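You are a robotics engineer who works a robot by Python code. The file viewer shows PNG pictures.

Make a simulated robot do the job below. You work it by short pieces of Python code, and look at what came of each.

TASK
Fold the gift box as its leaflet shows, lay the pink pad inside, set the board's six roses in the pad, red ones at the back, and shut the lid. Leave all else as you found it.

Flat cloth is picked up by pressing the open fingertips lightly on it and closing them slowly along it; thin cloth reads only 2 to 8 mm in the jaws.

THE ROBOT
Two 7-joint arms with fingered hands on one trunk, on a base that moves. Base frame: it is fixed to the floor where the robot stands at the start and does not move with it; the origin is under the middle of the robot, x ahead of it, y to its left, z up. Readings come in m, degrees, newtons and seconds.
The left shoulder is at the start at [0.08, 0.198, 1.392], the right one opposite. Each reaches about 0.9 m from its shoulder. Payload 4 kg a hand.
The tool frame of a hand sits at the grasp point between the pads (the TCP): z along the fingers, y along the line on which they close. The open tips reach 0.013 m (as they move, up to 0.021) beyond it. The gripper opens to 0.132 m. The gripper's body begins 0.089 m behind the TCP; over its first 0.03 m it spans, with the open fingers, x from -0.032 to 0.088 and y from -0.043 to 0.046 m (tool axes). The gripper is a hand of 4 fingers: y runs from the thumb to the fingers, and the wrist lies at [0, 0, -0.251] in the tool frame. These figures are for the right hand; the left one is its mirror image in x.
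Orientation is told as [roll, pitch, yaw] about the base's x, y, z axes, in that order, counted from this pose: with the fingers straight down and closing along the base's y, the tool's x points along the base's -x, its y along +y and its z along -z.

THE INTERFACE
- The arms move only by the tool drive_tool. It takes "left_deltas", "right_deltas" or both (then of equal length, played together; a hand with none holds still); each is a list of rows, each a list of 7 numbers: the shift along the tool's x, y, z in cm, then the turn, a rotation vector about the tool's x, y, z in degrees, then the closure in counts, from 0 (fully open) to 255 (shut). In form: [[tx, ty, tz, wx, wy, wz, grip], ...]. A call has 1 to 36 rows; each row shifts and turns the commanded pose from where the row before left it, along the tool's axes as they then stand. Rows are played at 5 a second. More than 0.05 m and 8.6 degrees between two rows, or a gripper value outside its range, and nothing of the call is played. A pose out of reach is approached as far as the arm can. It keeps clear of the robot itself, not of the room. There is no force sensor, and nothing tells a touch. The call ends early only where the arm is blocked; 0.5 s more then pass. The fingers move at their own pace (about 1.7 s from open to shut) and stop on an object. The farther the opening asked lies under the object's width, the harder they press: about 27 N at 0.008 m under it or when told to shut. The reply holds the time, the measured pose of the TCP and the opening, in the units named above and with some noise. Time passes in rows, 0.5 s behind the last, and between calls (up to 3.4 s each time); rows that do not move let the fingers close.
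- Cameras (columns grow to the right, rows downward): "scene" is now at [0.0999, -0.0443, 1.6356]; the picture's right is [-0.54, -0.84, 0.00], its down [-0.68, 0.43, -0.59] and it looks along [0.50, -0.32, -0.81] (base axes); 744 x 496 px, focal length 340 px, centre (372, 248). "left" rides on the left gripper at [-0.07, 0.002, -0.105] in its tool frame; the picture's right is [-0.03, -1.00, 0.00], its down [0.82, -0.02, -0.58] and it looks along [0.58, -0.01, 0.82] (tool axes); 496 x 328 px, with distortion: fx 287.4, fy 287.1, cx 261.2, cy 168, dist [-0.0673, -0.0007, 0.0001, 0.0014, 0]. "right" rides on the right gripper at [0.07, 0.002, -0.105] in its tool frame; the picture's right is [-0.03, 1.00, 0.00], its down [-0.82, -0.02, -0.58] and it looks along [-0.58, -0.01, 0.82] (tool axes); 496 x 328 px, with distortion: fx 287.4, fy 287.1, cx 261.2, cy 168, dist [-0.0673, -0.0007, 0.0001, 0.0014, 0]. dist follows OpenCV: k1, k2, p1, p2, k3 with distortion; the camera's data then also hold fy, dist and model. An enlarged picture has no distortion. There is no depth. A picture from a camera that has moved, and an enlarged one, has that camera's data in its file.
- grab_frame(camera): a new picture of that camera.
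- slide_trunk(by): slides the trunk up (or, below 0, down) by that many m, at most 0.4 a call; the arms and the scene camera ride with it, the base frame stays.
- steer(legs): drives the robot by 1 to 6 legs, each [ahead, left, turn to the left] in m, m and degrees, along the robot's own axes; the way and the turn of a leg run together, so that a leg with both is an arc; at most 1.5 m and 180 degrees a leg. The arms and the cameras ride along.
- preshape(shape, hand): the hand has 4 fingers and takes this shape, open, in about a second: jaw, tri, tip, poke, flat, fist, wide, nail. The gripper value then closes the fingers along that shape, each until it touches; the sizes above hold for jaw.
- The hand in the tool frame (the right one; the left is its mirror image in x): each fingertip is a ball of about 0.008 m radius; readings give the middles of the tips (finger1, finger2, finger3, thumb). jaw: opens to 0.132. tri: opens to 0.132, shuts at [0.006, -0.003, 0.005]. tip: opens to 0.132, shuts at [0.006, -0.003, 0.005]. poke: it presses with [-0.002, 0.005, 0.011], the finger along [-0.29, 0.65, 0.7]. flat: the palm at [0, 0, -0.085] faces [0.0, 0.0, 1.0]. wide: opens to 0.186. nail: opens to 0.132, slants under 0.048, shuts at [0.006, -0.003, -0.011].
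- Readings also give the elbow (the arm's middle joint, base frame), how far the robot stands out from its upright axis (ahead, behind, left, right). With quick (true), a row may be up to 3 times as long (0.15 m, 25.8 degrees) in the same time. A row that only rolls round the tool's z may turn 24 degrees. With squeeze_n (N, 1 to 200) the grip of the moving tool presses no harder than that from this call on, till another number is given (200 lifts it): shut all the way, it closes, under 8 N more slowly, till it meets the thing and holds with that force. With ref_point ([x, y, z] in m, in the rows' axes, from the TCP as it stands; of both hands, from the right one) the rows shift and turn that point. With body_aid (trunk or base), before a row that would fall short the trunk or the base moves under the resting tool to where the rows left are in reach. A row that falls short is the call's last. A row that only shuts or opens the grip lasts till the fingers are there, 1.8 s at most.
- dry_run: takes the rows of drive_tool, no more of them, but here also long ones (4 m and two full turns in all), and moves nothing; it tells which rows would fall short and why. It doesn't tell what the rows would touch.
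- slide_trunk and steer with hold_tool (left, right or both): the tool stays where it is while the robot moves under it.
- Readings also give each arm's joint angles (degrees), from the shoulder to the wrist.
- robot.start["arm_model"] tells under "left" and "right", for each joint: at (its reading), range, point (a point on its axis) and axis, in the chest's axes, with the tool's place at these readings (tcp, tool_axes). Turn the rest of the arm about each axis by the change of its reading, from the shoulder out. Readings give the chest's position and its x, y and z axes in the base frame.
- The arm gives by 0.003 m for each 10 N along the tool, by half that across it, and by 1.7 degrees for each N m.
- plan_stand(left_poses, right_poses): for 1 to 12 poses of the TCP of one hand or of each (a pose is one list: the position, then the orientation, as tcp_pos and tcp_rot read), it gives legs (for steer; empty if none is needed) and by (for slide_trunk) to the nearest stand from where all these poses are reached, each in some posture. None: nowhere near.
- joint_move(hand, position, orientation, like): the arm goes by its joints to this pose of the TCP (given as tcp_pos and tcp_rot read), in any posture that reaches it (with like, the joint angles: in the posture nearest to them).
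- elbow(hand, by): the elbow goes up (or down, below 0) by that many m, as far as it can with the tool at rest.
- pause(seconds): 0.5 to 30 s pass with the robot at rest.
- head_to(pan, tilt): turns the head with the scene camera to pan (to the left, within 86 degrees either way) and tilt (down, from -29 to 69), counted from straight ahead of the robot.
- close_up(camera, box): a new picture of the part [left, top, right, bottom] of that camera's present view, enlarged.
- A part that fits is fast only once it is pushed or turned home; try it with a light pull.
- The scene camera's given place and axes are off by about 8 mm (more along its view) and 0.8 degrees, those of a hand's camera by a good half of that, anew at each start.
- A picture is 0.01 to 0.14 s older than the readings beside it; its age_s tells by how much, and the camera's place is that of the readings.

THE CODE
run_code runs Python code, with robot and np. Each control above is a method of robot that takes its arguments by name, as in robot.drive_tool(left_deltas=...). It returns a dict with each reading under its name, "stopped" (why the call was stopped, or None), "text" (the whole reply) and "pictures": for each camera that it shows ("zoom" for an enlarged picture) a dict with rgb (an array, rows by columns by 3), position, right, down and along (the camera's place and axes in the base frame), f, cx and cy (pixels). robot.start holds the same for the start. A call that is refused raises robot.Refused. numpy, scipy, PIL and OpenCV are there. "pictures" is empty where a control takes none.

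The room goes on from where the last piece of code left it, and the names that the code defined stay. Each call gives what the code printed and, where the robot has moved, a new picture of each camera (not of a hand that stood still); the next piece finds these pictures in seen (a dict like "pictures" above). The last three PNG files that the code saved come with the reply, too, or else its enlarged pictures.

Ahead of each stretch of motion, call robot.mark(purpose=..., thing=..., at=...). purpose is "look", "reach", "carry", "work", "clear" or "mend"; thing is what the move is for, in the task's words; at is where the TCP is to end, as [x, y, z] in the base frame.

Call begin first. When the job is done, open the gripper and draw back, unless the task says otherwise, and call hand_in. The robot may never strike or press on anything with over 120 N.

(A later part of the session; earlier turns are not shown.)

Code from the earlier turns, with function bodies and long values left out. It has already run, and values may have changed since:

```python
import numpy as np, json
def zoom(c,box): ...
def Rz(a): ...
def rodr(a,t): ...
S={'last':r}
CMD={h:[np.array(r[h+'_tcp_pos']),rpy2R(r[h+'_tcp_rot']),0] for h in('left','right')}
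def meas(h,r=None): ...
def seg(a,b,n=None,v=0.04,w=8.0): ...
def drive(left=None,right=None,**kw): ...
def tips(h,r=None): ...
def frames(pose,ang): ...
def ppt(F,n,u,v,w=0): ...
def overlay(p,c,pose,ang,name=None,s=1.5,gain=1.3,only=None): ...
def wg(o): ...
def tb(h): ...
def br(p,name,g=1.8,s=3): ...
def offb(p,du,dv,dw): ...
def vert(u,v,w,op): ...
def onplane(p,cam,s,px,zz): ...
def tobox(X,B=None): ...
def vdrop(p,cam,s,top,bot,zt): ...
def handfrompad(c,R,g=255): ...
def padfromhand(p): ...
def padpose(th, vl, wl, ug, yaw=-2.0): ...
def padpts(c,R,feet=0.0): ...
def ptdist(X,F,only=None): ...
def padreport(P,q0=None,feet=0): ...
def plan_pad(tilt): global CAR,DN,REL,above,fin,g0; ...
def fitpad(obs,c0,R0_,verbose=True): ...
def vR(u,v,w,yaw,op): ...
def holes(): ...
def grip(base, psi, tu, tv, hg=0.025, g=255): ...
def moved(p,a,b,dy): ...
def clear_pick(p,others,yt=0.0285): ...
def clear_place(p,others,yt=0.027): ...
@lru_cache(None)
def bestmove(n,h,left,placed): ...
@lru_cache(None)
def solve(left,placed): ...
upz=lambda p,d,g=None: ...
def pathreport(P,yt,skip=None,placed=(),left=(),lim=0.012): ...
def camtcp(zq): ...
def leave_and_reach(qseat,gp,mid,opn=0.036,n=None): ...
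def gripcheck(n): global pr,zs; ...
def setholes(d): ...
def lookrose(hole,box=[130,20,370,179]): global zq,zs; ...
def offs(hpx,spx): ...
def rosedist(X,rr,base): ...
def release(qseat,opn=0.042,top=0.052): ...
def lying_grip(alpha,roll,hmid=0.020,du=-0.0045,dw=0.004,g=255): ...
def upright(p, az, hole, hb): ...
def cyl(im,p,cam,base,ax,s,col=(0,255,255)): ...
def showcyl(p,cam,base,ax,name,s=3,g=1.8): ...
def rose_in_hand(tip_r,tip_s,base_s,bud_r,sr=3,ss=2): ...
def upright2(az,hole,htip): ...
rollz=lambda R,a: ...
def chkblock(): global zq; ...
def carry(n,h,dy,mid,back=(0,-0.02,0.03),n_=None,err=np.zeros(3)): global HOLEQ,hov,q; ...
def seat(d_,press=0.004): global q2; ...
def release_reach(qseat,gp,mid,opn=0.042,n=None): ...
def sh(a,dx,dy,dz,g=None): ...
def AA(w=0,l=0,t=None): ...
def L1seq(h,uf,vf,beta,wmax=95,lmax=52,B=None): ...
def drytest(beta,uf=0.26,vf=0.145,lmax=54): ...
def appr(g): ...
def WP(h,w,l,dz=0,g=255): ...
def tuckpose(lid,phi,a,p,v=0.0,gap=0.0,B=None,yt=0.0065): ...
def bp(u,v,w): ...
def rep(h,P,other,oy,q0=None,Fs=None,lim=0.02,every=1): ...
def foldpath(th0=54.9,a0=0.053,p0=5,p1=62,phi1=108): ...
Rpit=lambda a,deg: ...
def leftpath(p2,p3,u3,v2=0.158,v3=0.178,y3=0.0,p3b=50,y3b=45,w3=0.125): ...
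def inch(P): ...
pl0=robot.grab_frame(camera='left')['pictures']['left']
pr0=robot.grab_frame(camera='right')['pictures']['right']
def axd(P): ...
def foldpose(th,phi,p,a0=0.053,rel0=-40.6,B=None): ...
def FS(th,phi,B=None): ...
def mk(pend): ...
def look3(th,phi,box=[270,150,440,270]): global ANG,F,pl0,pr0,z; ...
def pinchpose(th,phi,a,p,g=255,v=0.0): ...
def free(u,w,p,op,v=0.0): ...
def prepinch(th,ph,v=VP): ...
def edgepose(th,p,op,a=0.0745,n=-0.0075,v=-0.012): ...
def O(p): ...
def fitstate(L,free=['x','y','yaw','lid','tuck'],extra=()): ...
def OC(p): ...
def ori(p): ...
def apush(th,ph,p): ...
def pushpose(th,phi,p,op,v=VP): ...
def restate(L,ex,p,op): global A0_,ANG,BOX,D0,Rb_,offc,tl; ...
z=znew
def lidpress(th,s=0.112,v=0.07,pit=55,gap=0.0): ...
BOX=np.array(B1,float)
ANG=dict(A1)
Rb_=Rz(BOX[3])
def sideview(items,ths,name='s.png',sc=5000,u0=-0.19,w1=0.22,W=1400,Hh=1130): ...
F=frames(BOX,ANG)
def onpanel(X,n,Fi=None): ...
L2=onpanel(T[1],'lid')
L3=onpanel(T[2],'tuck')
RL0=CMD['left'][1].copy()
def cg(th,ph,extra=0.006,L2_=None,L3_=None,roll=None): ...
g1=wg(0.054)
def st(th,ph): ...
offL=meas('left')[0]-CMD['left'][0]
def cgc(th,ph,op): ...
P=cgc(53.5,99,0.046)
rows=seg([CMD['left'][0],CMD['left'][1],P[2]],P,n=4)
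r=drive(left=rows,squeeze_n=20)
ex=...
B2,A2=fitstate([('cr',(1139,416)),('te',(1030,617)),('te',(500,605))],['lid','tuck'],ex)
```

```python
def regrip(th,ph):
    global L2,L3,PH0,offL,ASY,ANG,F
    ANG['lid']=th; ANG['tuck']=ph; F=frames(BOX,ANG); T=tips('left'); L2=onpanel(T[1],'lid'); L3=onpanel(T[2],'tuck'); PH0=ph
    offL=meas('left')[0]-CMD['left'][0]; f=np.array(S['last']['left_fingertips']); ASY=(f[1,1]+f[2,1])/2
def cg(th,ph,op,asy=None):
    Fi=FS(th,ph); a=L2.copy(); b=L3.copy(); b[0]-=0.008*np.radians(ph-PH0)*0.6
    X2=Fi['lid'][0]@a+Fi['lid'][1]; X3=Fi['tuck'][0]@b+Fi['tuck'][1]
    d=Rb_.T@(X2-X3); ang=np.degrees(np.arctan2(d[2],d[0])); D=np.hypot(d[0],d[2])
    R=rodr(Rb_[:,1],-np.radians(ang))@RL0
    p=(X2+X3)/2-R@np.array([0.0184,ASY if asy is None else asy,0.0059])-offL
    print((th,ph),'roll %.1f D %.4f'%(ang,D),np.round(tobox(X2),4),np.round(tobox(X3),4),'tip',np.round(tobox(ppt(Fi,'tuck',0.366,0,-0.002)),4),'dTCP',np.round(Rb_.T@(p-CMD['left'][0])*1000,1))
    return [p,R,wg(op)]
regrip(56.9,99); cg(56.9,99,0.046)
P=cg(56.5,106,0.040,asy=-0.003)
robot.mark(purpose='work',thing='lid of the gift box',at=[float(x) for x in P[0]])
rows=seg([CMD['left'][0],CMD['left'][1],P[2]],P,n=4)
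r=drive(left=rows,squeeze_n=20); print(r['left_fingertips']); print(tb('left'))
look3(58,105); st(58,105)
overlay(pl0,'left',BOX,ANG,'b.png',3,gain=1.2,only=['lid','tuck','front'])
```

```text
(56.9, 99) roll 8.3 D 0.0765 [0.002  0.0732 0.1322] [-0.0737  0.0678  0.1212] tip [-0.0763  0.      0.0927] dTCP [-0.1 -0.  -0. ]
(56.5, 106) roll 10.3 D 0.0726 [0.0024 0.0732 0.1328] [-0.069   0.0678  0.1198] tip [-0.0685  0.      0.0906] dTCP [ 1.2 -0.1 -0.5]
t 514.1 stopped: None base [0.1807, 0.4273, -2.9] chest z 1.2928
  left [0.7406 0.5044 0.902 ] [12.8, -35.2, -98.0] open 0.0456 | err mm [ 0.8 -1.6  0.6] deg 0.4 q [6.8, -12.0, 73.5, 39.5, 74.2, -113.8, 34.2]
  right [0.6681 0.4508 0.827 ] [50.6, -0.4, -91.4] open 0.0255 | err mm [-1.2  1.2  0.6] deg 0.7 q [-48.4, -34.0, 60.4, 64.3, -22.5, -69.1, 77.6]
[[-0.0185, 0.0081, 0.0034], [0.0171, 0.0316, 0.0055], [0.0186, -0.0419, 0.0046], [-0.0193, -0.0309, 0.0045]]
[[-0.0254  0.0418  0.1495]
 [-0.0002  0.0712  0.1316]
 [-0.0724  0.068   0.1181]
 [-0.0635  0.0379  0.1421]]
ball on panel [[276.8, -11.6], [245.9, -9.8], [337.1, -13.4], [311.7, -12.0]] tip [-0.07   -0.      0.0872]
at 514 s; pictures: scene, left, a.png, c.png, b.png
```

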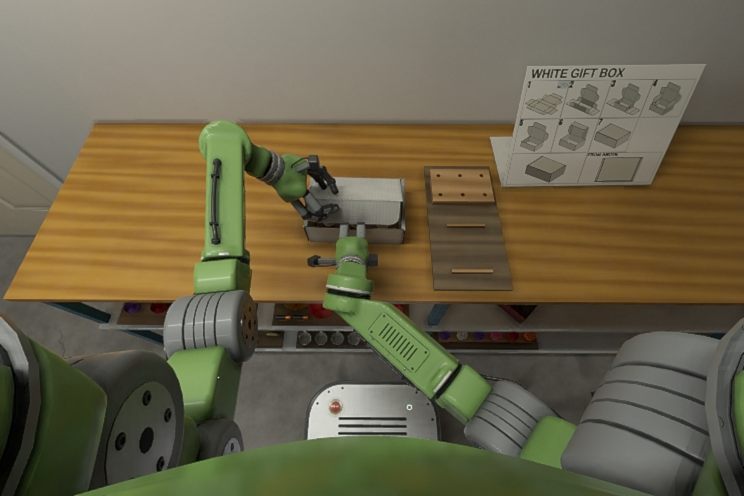

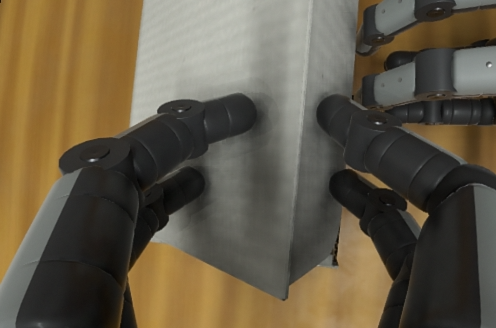

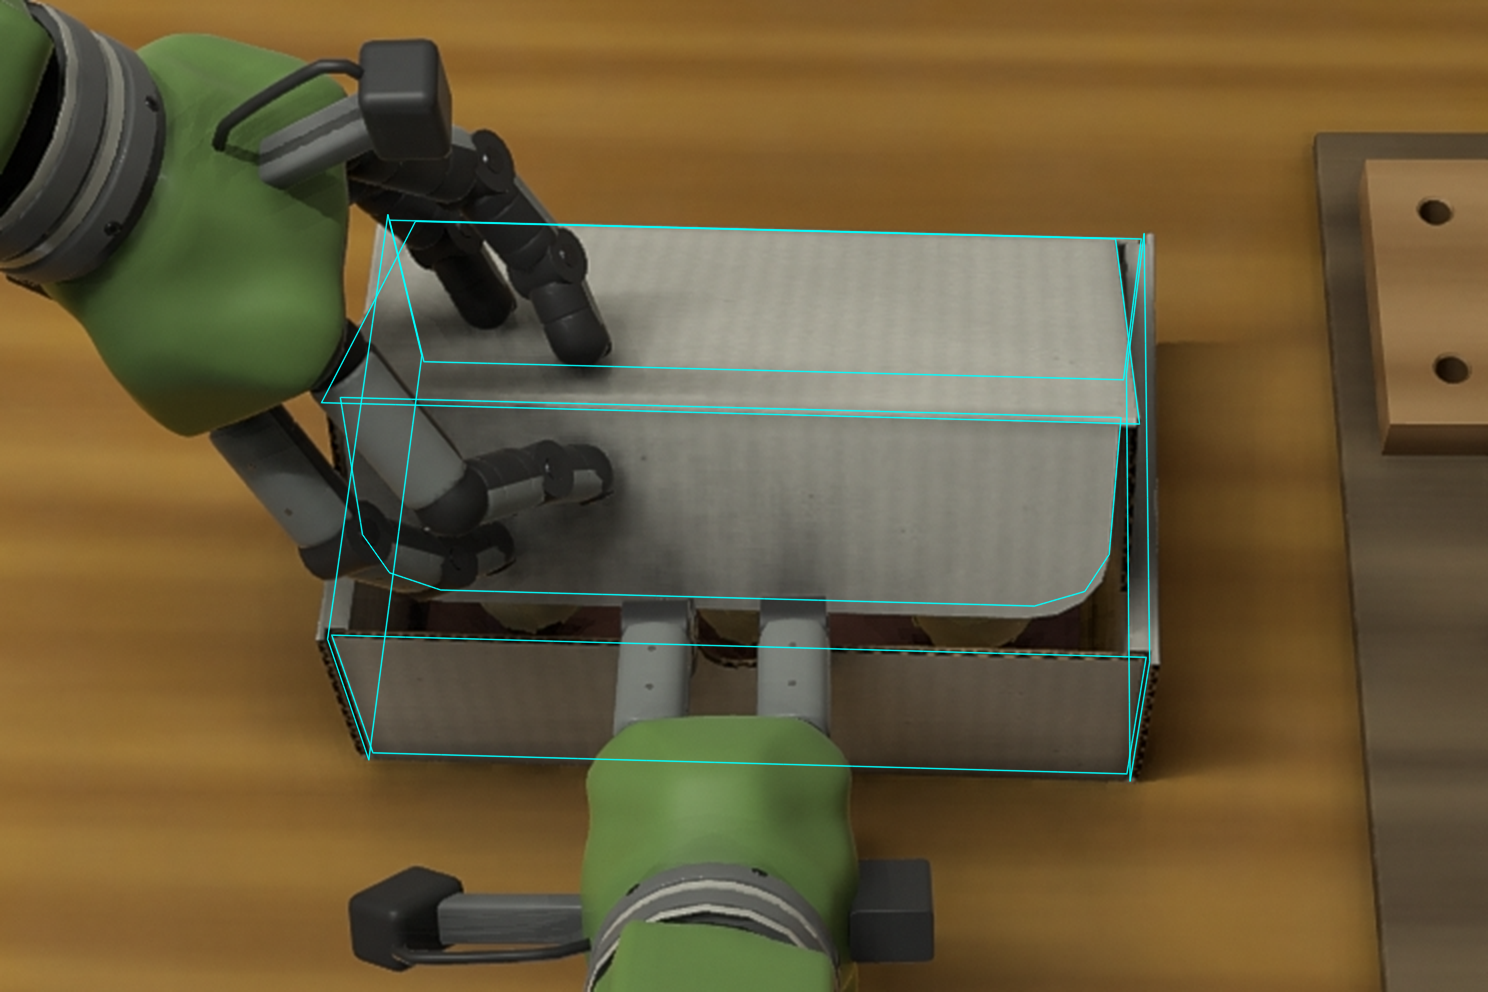

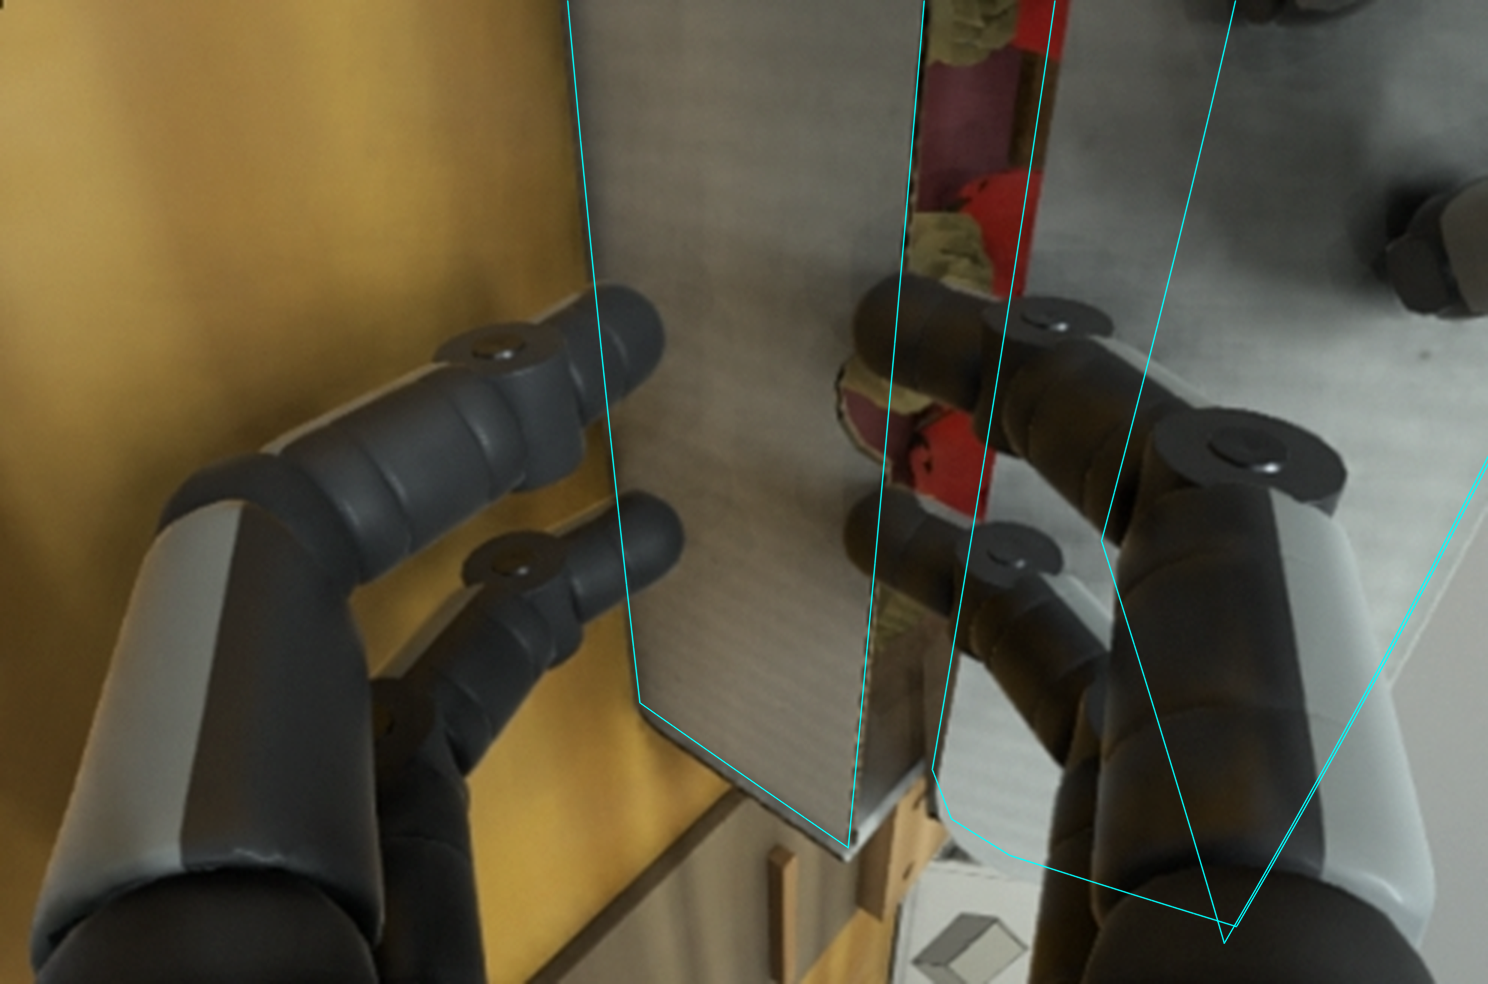

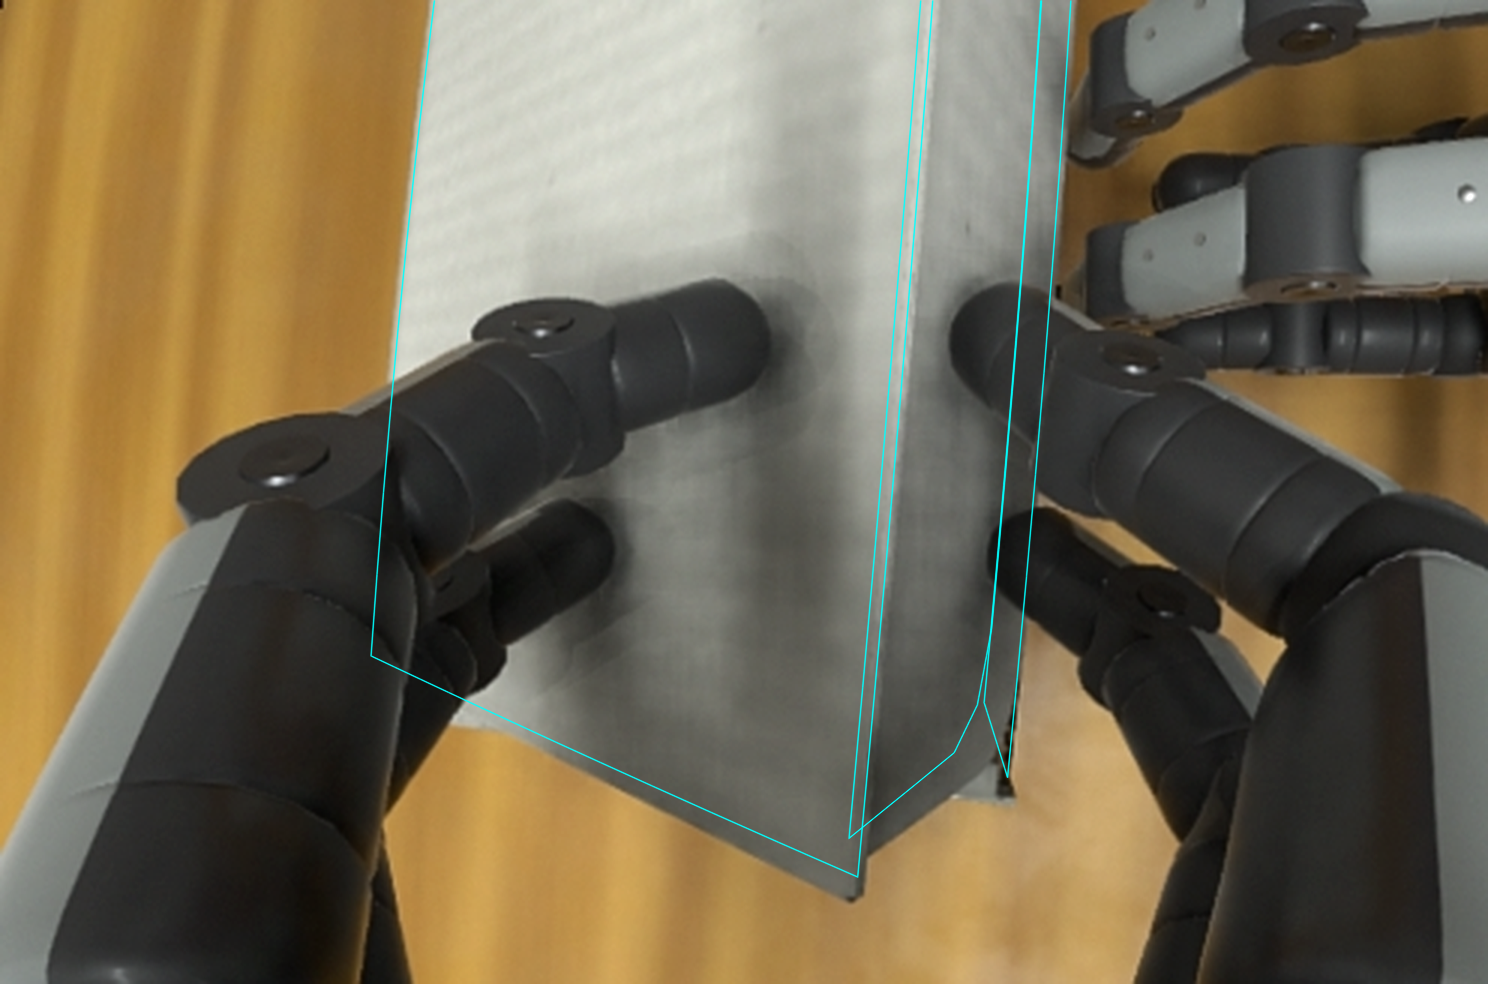

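```python
ex=[(pr0,'right',(1066/3,20/3),'tuck',(0.366,0.085),(0.366,-0.085)),(pr0,'right',(990/3,490/3),'tuck',(0.366,0.085),(0.366,-0.085))]
B2,A2=fitstate([('cr',(1138,426)),('te',(1030,617)),('te',(500,605))],['lid','tuck'],ex)
st(A2['lid'],A2['tuck'])
ex2=ex+[(pr0,'right',(925/3,20/3),'front',(-0.149,0.118),(-0.149,-0.118)),(pr0,'right',(866/3,720/3),'front',(-0.149,0.118),(-0.149,-0.118))]
B1,A1=fitstate([('cr',(1138,426)),('te',(1030,617)),('te',(500,605)),('ft',(450,637)),('ft',(1050,654)),('sb',(1152,236)),('sf',(1158,662))],['x','y','yaw','lid','tuck','front'],ex2)
Fi=frames(B1,A1); print(tobox(ppt(Fi,'tuck',0.366,0,-0.002),B1),tobox(ppt(Fi,'front',-0.149,0,0),B1),tobox(ppt(Fi,'front',-0.149,0,-0.002),B1))
print(tb('right'))
```

```text
{'lid': np.float64(57.6), 'tuck': np.float64(100.5)} res mm [ 1.  -2.2 -0.3  0.4 -1.1 -1.2]
ball on panel [[276.9, -10.7], [246.0, -9.2], [339.0, -10.2], [313.5, -11.0]] tip [-0.075  -0.      0.0901]
{'x': np.float64(768.2), 'y': np.float64(443.0), 'yaw': np.float64(-4.6), 'lid': np.float64(57.4), 'tuck': np.float64(101.0), 'front': np.float64(91.5)} res mm [ 1.6 -1.6 -0.5  0.5  0.4  0.1 -0.4  0.  -0.9  0.7 -0.9 -1.   0.1 -0.9]
[-0.0743  0.      0.0903] [-0.0731  0.      0.0719] [-0.0751  0.      0.072 ]
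[[-0.0835  0.018   0.0783]
 [-0.083  -0.0176  0.0787]
 [-0.1097 -0.019   0.0457]
 [-0.1117  0.0172  0.0463]]
at 514 s; pictures: none, as the robot has not moved
```

```python
robot.mark(purpose='work',thing='lid of the gift box',at=[float(x) for x in CMD['left'][0]])
P=[CMD['left'][0],CMD['left'][1],wg(0.034)]
r=drive(left=[P,P,P],squeeze_n=40); print(r['left_fingertips']); print(tb('left'))
look3(58,105); st(58,105)
overlay(pl0,'left',BOX,ANG,'b.png',3,gain=1.2,only=['lid','tuck','front'])
```

```text
t 514.8 stopped: None base [0.1807, 0.4273, -2.9] chest z 1.2928
  left [0.7406 0.5043 0.902 ] [12.8, -35.1, -98.0] open 0.0456 | err mm [ 0.8 -1.7  0.6] deg 0.4 q [6.8, -12.0, 73.5, 39.6, 74.0, -113.7, 34.3]
  right [0.668  0.4509 0.8269] [50.6, -0.4, -91.4] open 0.0255 | err mm [-1.3  1.3  0.5] deg 0.7 q [-48.4, -34.0, 60.4, 64.3, -22.5, -69.1, 77.7]
[[-0.0185, 0.0081, 0.0034], [0.0171, 0.0316, 0.0055], [0.0186, -0.0419, 0.0046], [-0.0195, -0.0309, 0.0043]]
[[-0.0254  0.0417  0.1495]
 [-0.0002  0.0711  0.1316]
 [-0.0724  0.0679  0.1182]
 [-0.0636  0.0377  0.1423]]
ball on panel [[276.8, -11.6], [245.9, -9.9], [337.1, -13.4], [311.5, -12.1]] tip [-0.07   -0.      0.0872]
at 515 s; pictures: scene, a.png, c.png, b.png
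```

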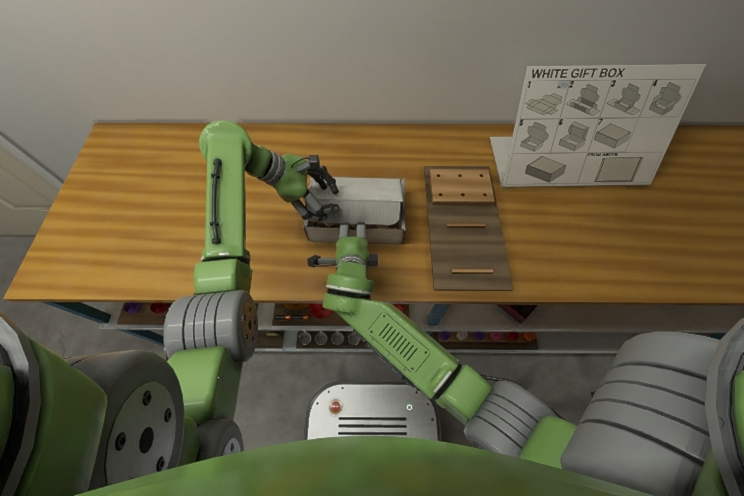

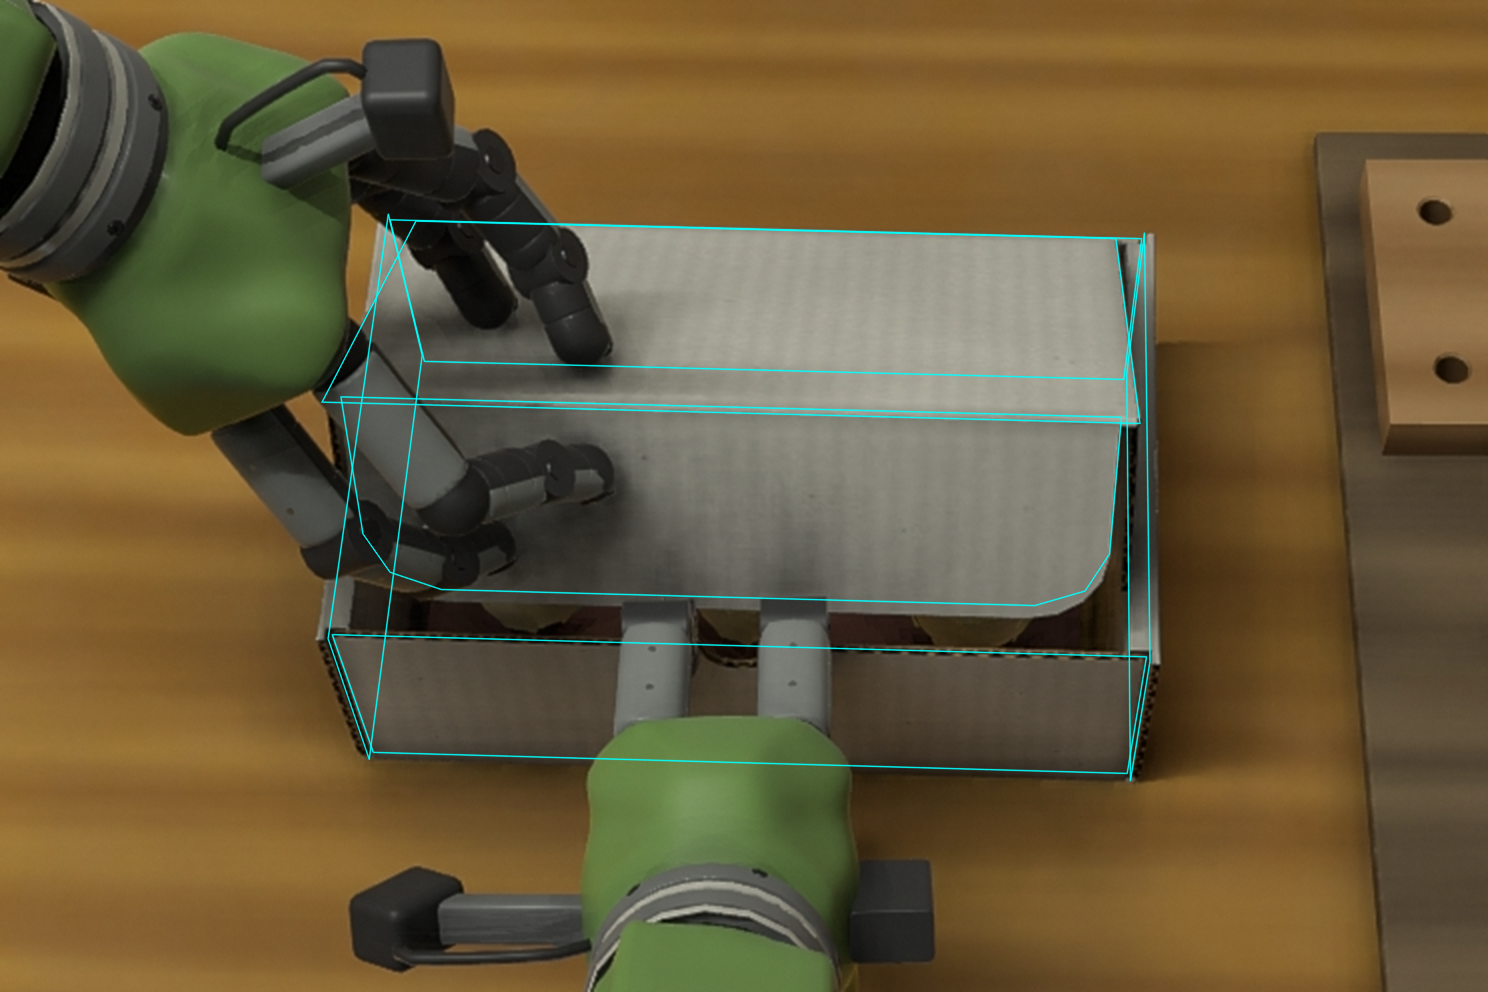

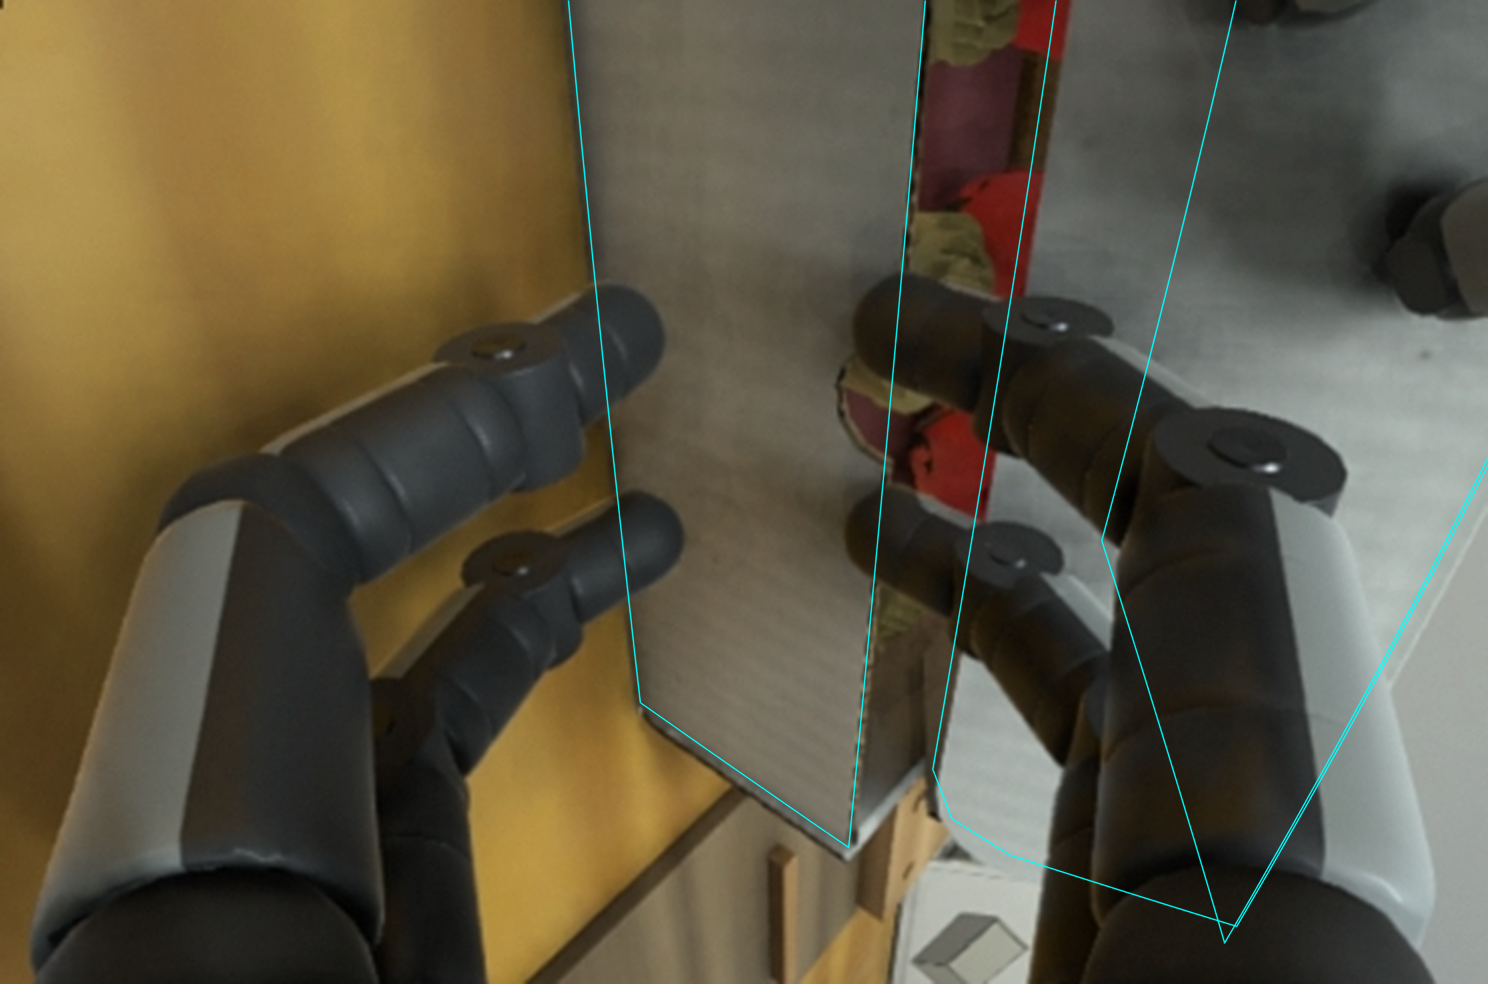

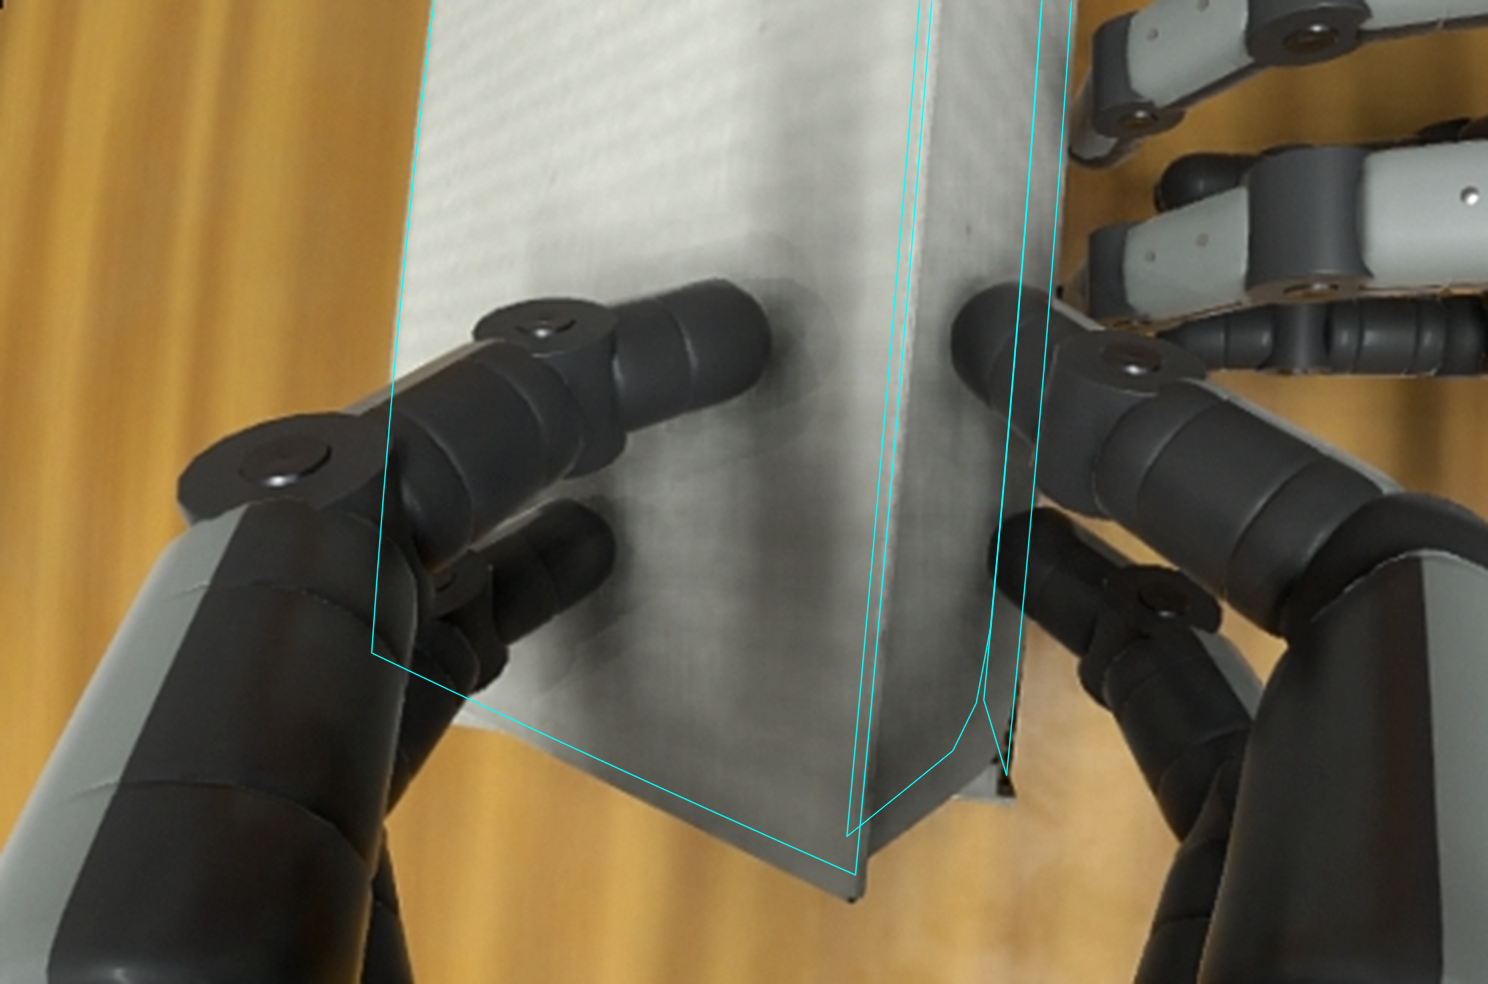

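```python
c0=list(CMD['right'])
rows=[offb(c0,du/1000,0,dw/1000) for du,dw in((1.5,3.5),(5.5,3.0),(7.5,0),(7.5,-3.5))]
robot.mark(purpose='work',thing='tuck flap of the lid',at=[float(x) for x in rows[-1][0]])
r=drive(right=rows); print(r['left_fingertips']); print(tb('left')); print(r['right_fingertips']); print(tb('right'))
look3(58,105); st(58,105)
overlay(pl0,'left',BOX,ANG,'b.png',3,gain=1.2,only=['lid','tuck','front'])
```

```text
t 516.1 stopped: None base [0.1807, 0.4273, -2.9] chest z 1.293
  left [0.7416 0.5031 0.9028] [13.2, -35.2, -98.1] open 0.0419 | err mm [ 1.8 -2.9  1.4] deg 0.6 q [6.7, -11.9, 73.3, 39.6, 73.9, -113.5, 34.1]
  right [0.6743 0.4485 0.8253] [51.0, -0.1, -91.5] open 0.0264 | err mm [-2.5 -0.5  2.4] deg 1.0 q [-47.7, -33.0, 59.7, 63.5, -23.0, -67.8, 77.3]
[[-0.0185, 0.0081, 0.0034], [0.0171, 0.0316, 0.0055], [0.0179, -0.0385, 0.0052], [-0.019, -0.0282, 0.0043]]
[[-0.0244  0.0406  0.1504]
 [ 0.0009  0.07    0.1326]
 [-0.0678  0.066   0.1193]
 [-0.0598  0.0371  0.1432]]
[[0.018, 0.0235, 0.0056], [-0.0178, 0.0204, 0.0043], [-0.0176, -0.0211, 0.0051], [0.0187, -0.0205, 0.0045]]
[[-0.0767  0.0164  0.0781]
 [-0.0778 -0.0195  0.0766]
 [-0.1032 -0.0207  0.0438]
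 [-0.1052  0.0156  0.0446]]
ball on panel [[276.4, -12.9], [245.5, -11.3], [334.7, -9.3], [309.5, -8.8]] tip [-0.07   -0.      0.0872]
at 516 s; pictures: scene, right, left, a.png, c.png, b.png
```

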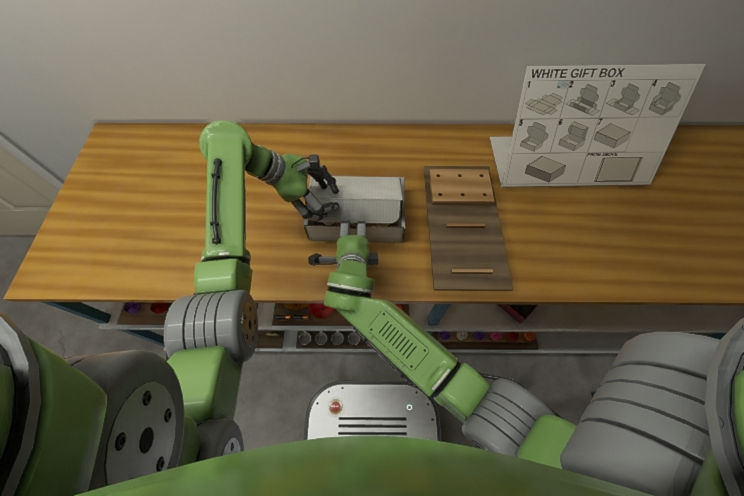

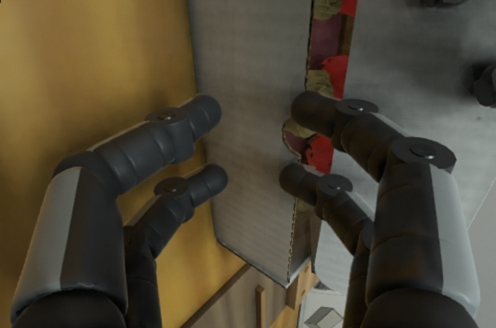

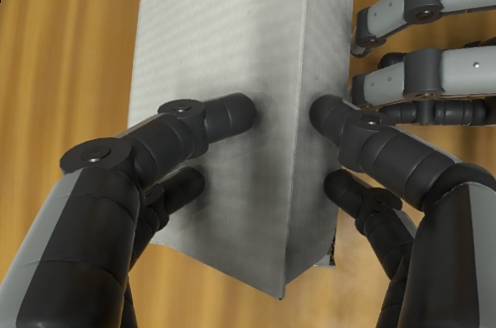

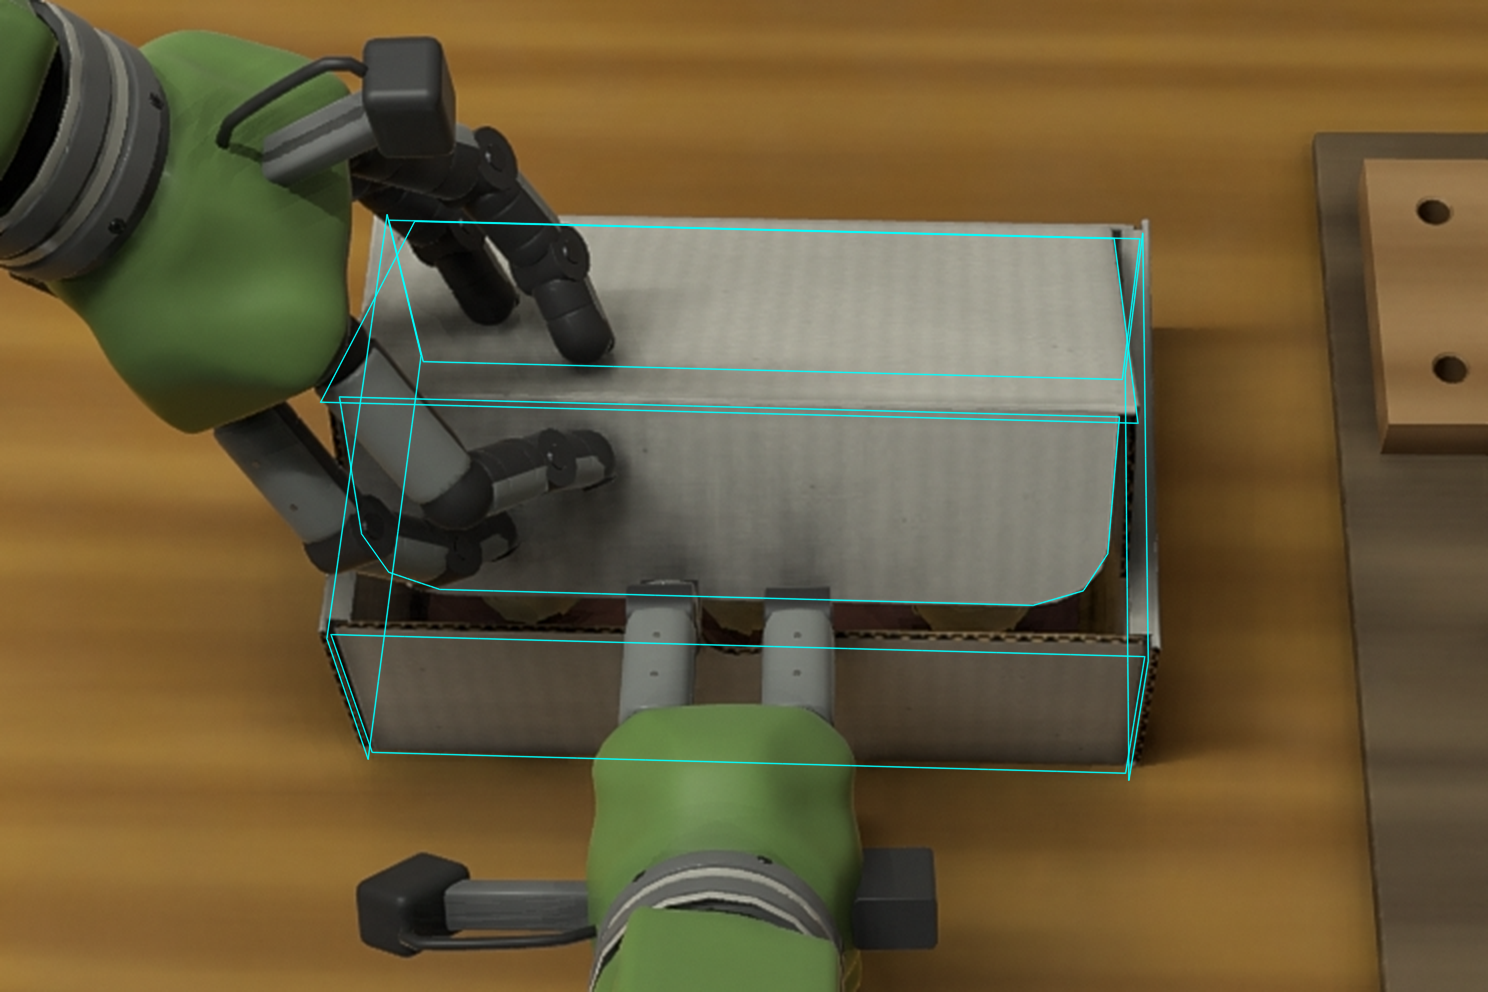

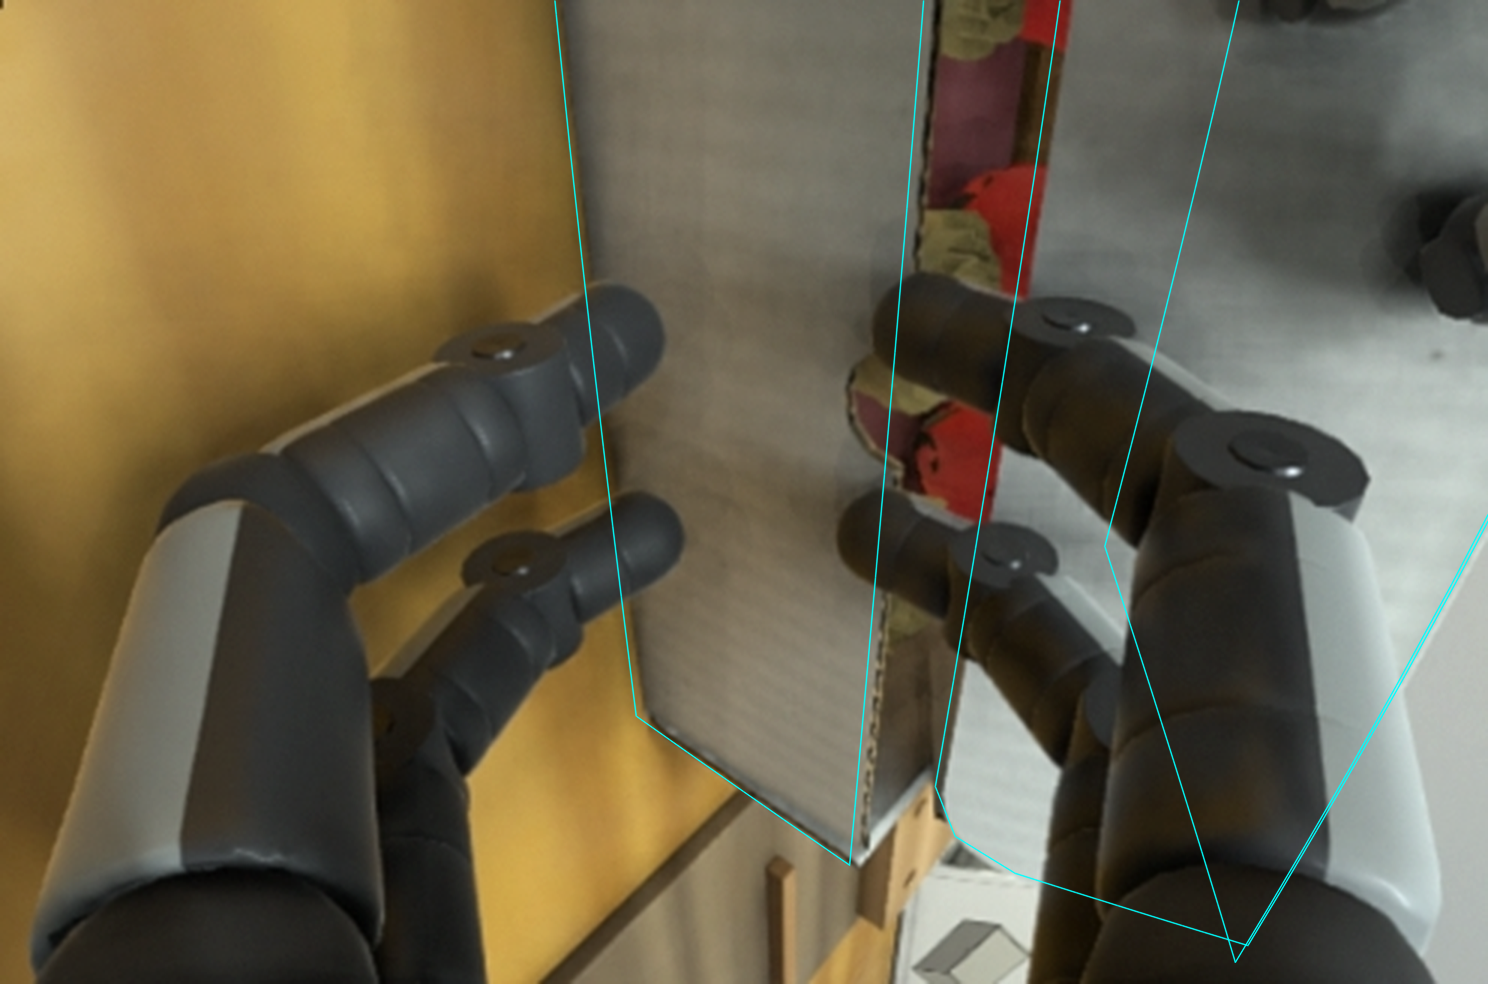

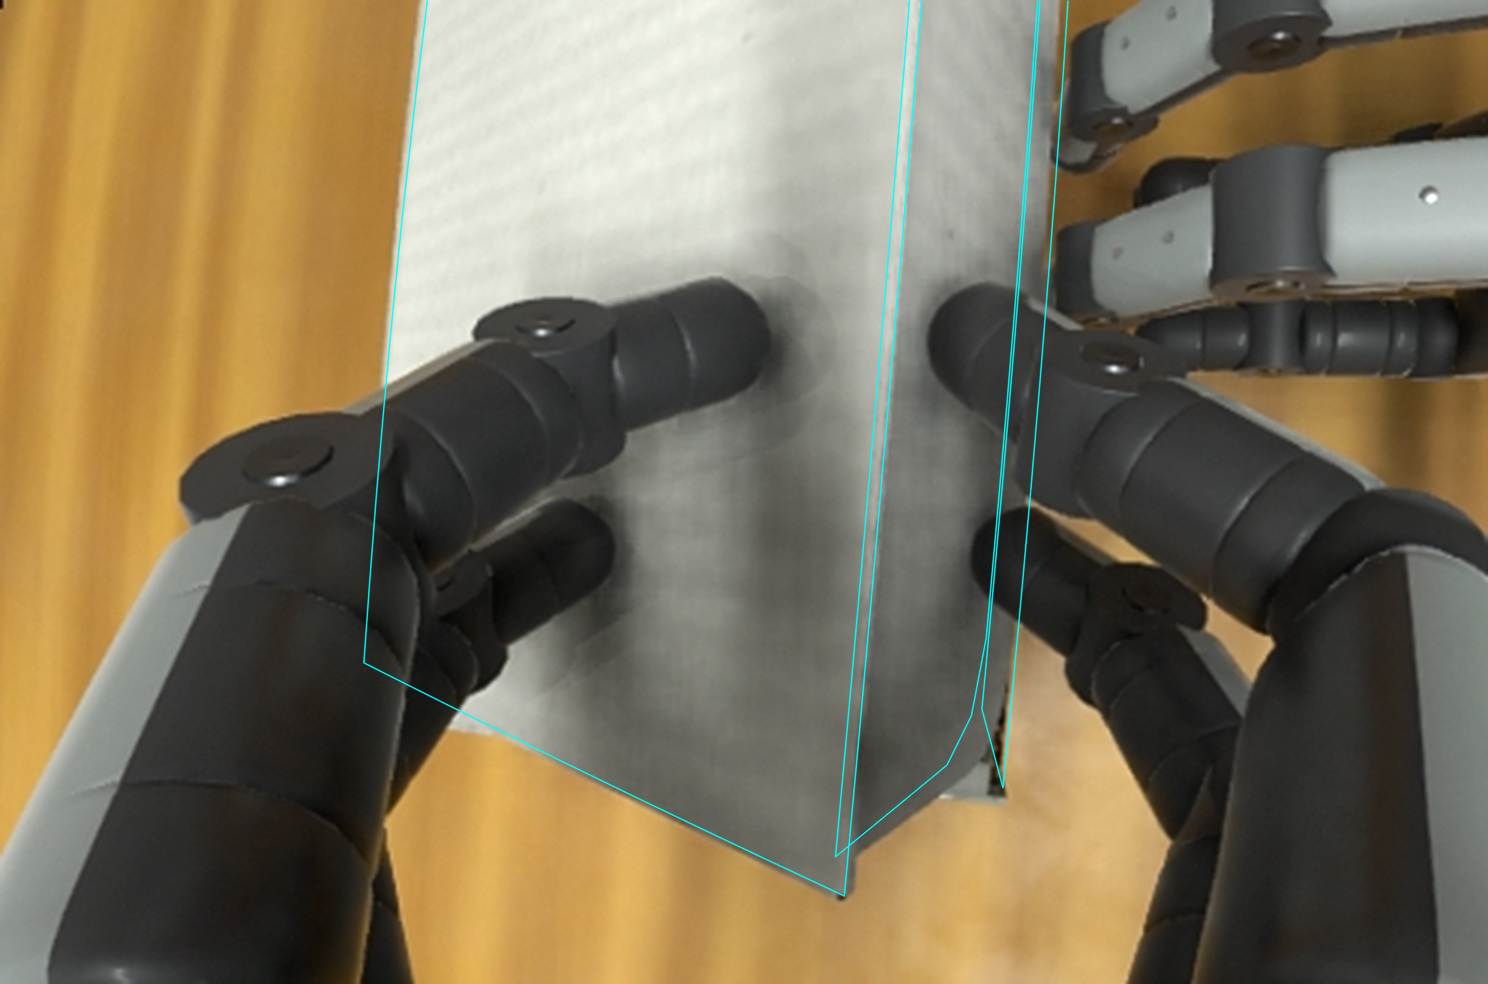

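```python
ex2=[(pr0,'right',(1068/3,20/3),'tuck',(0.366,0.085),(0.366,-0.085)),(pr0,'right',(995/3,490/3),'tuck',(0.366,0.085),(0.366,-0.085)),
 (pr0,'right',(936/3,20/3),'front',(-0.149,0.118),(-0.149,-0.118)),(pr0,'right',(876/3,720/3),'front',(-0.149,0.118),(-0.149,-0.118))]
B1,A1=fitstate([('cr',(1136,414)),('te',(1030,605)),('te',(500,594)),('ft',(450,626)),('ft',(1050,638)),('sb',(1147,221)),('sf',(1160,648)),('fb',(1050,763)),('fb',(450,751))],['x','y','yaw','lid','tuck','front'],ex2)
Fi=frames(B1,A1); print(tobox(ppt(Fi,'tuck',0.366,0,-0.002),B1),tobox(ppt(Fi,'front',-0.149,0,0),B1),tobox(ppt(Fi,'front',-0.149,0,-0.002),B1))
BOX=np.array(B1);ANG=dict(A1);Rb_=Rz(BOX[3]);F=frames(BOX,ANG)
print(tb('right'),tb('left')); st(ANG['lid'],ANG['tuck'])
overlay(z,'scene',BOX,ANG,'a.png',2,gain=1.0,only=['lid','tuck','front','sideL','sideR'])
zl=zoom('left',[300,0,420,80]); br(zl,'b.png',1.5,2)
zr=zoom('right',[260,130,380,300]); br(zr,'c.png',2.2,2)
```

```text
{'x': np.float64(772.8), 'y': np.float64(442.8), 'yaw': np.float64(-4.1), 'lid': np.float64(58.2), 'tuck': np.float64(101.5), 'front': np.float64(91.0)} res mm [ 1.7 -1.3 -0.1  0.1  0.1 -0.3 -0.2  0.3 -1.3 -0.3 -0.5 -0.  -0.7 -0.9  0.4 -0.2]
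[-0.074  -0.      0.0881] [-0.0737 -0.      0.072 ] [-0.0757 -0.      0.072 ]
[[-0.0803  0.0175  0.0781]
 [-0.0816 -0.0184  0.0766]
 [-0.1071 -0.0194  0.0438]
 [-0.1089  0.0168  0.0446]] [[-0.0279  0.0414  0.1504]
 [-0.0024  0.0707  0.1326]
 [-0.0712  0.0671  0.1193]
 [-0.0633  0.0382  0.1432]]
ball on panel [[279.3, -11.4], [248.3, -9.8], [335.8, -10.3], [310.7, -11.3]] tip [-0.074  -0.      0.0881]
at 516 s; pictures: a.png, b.png, c.png
```

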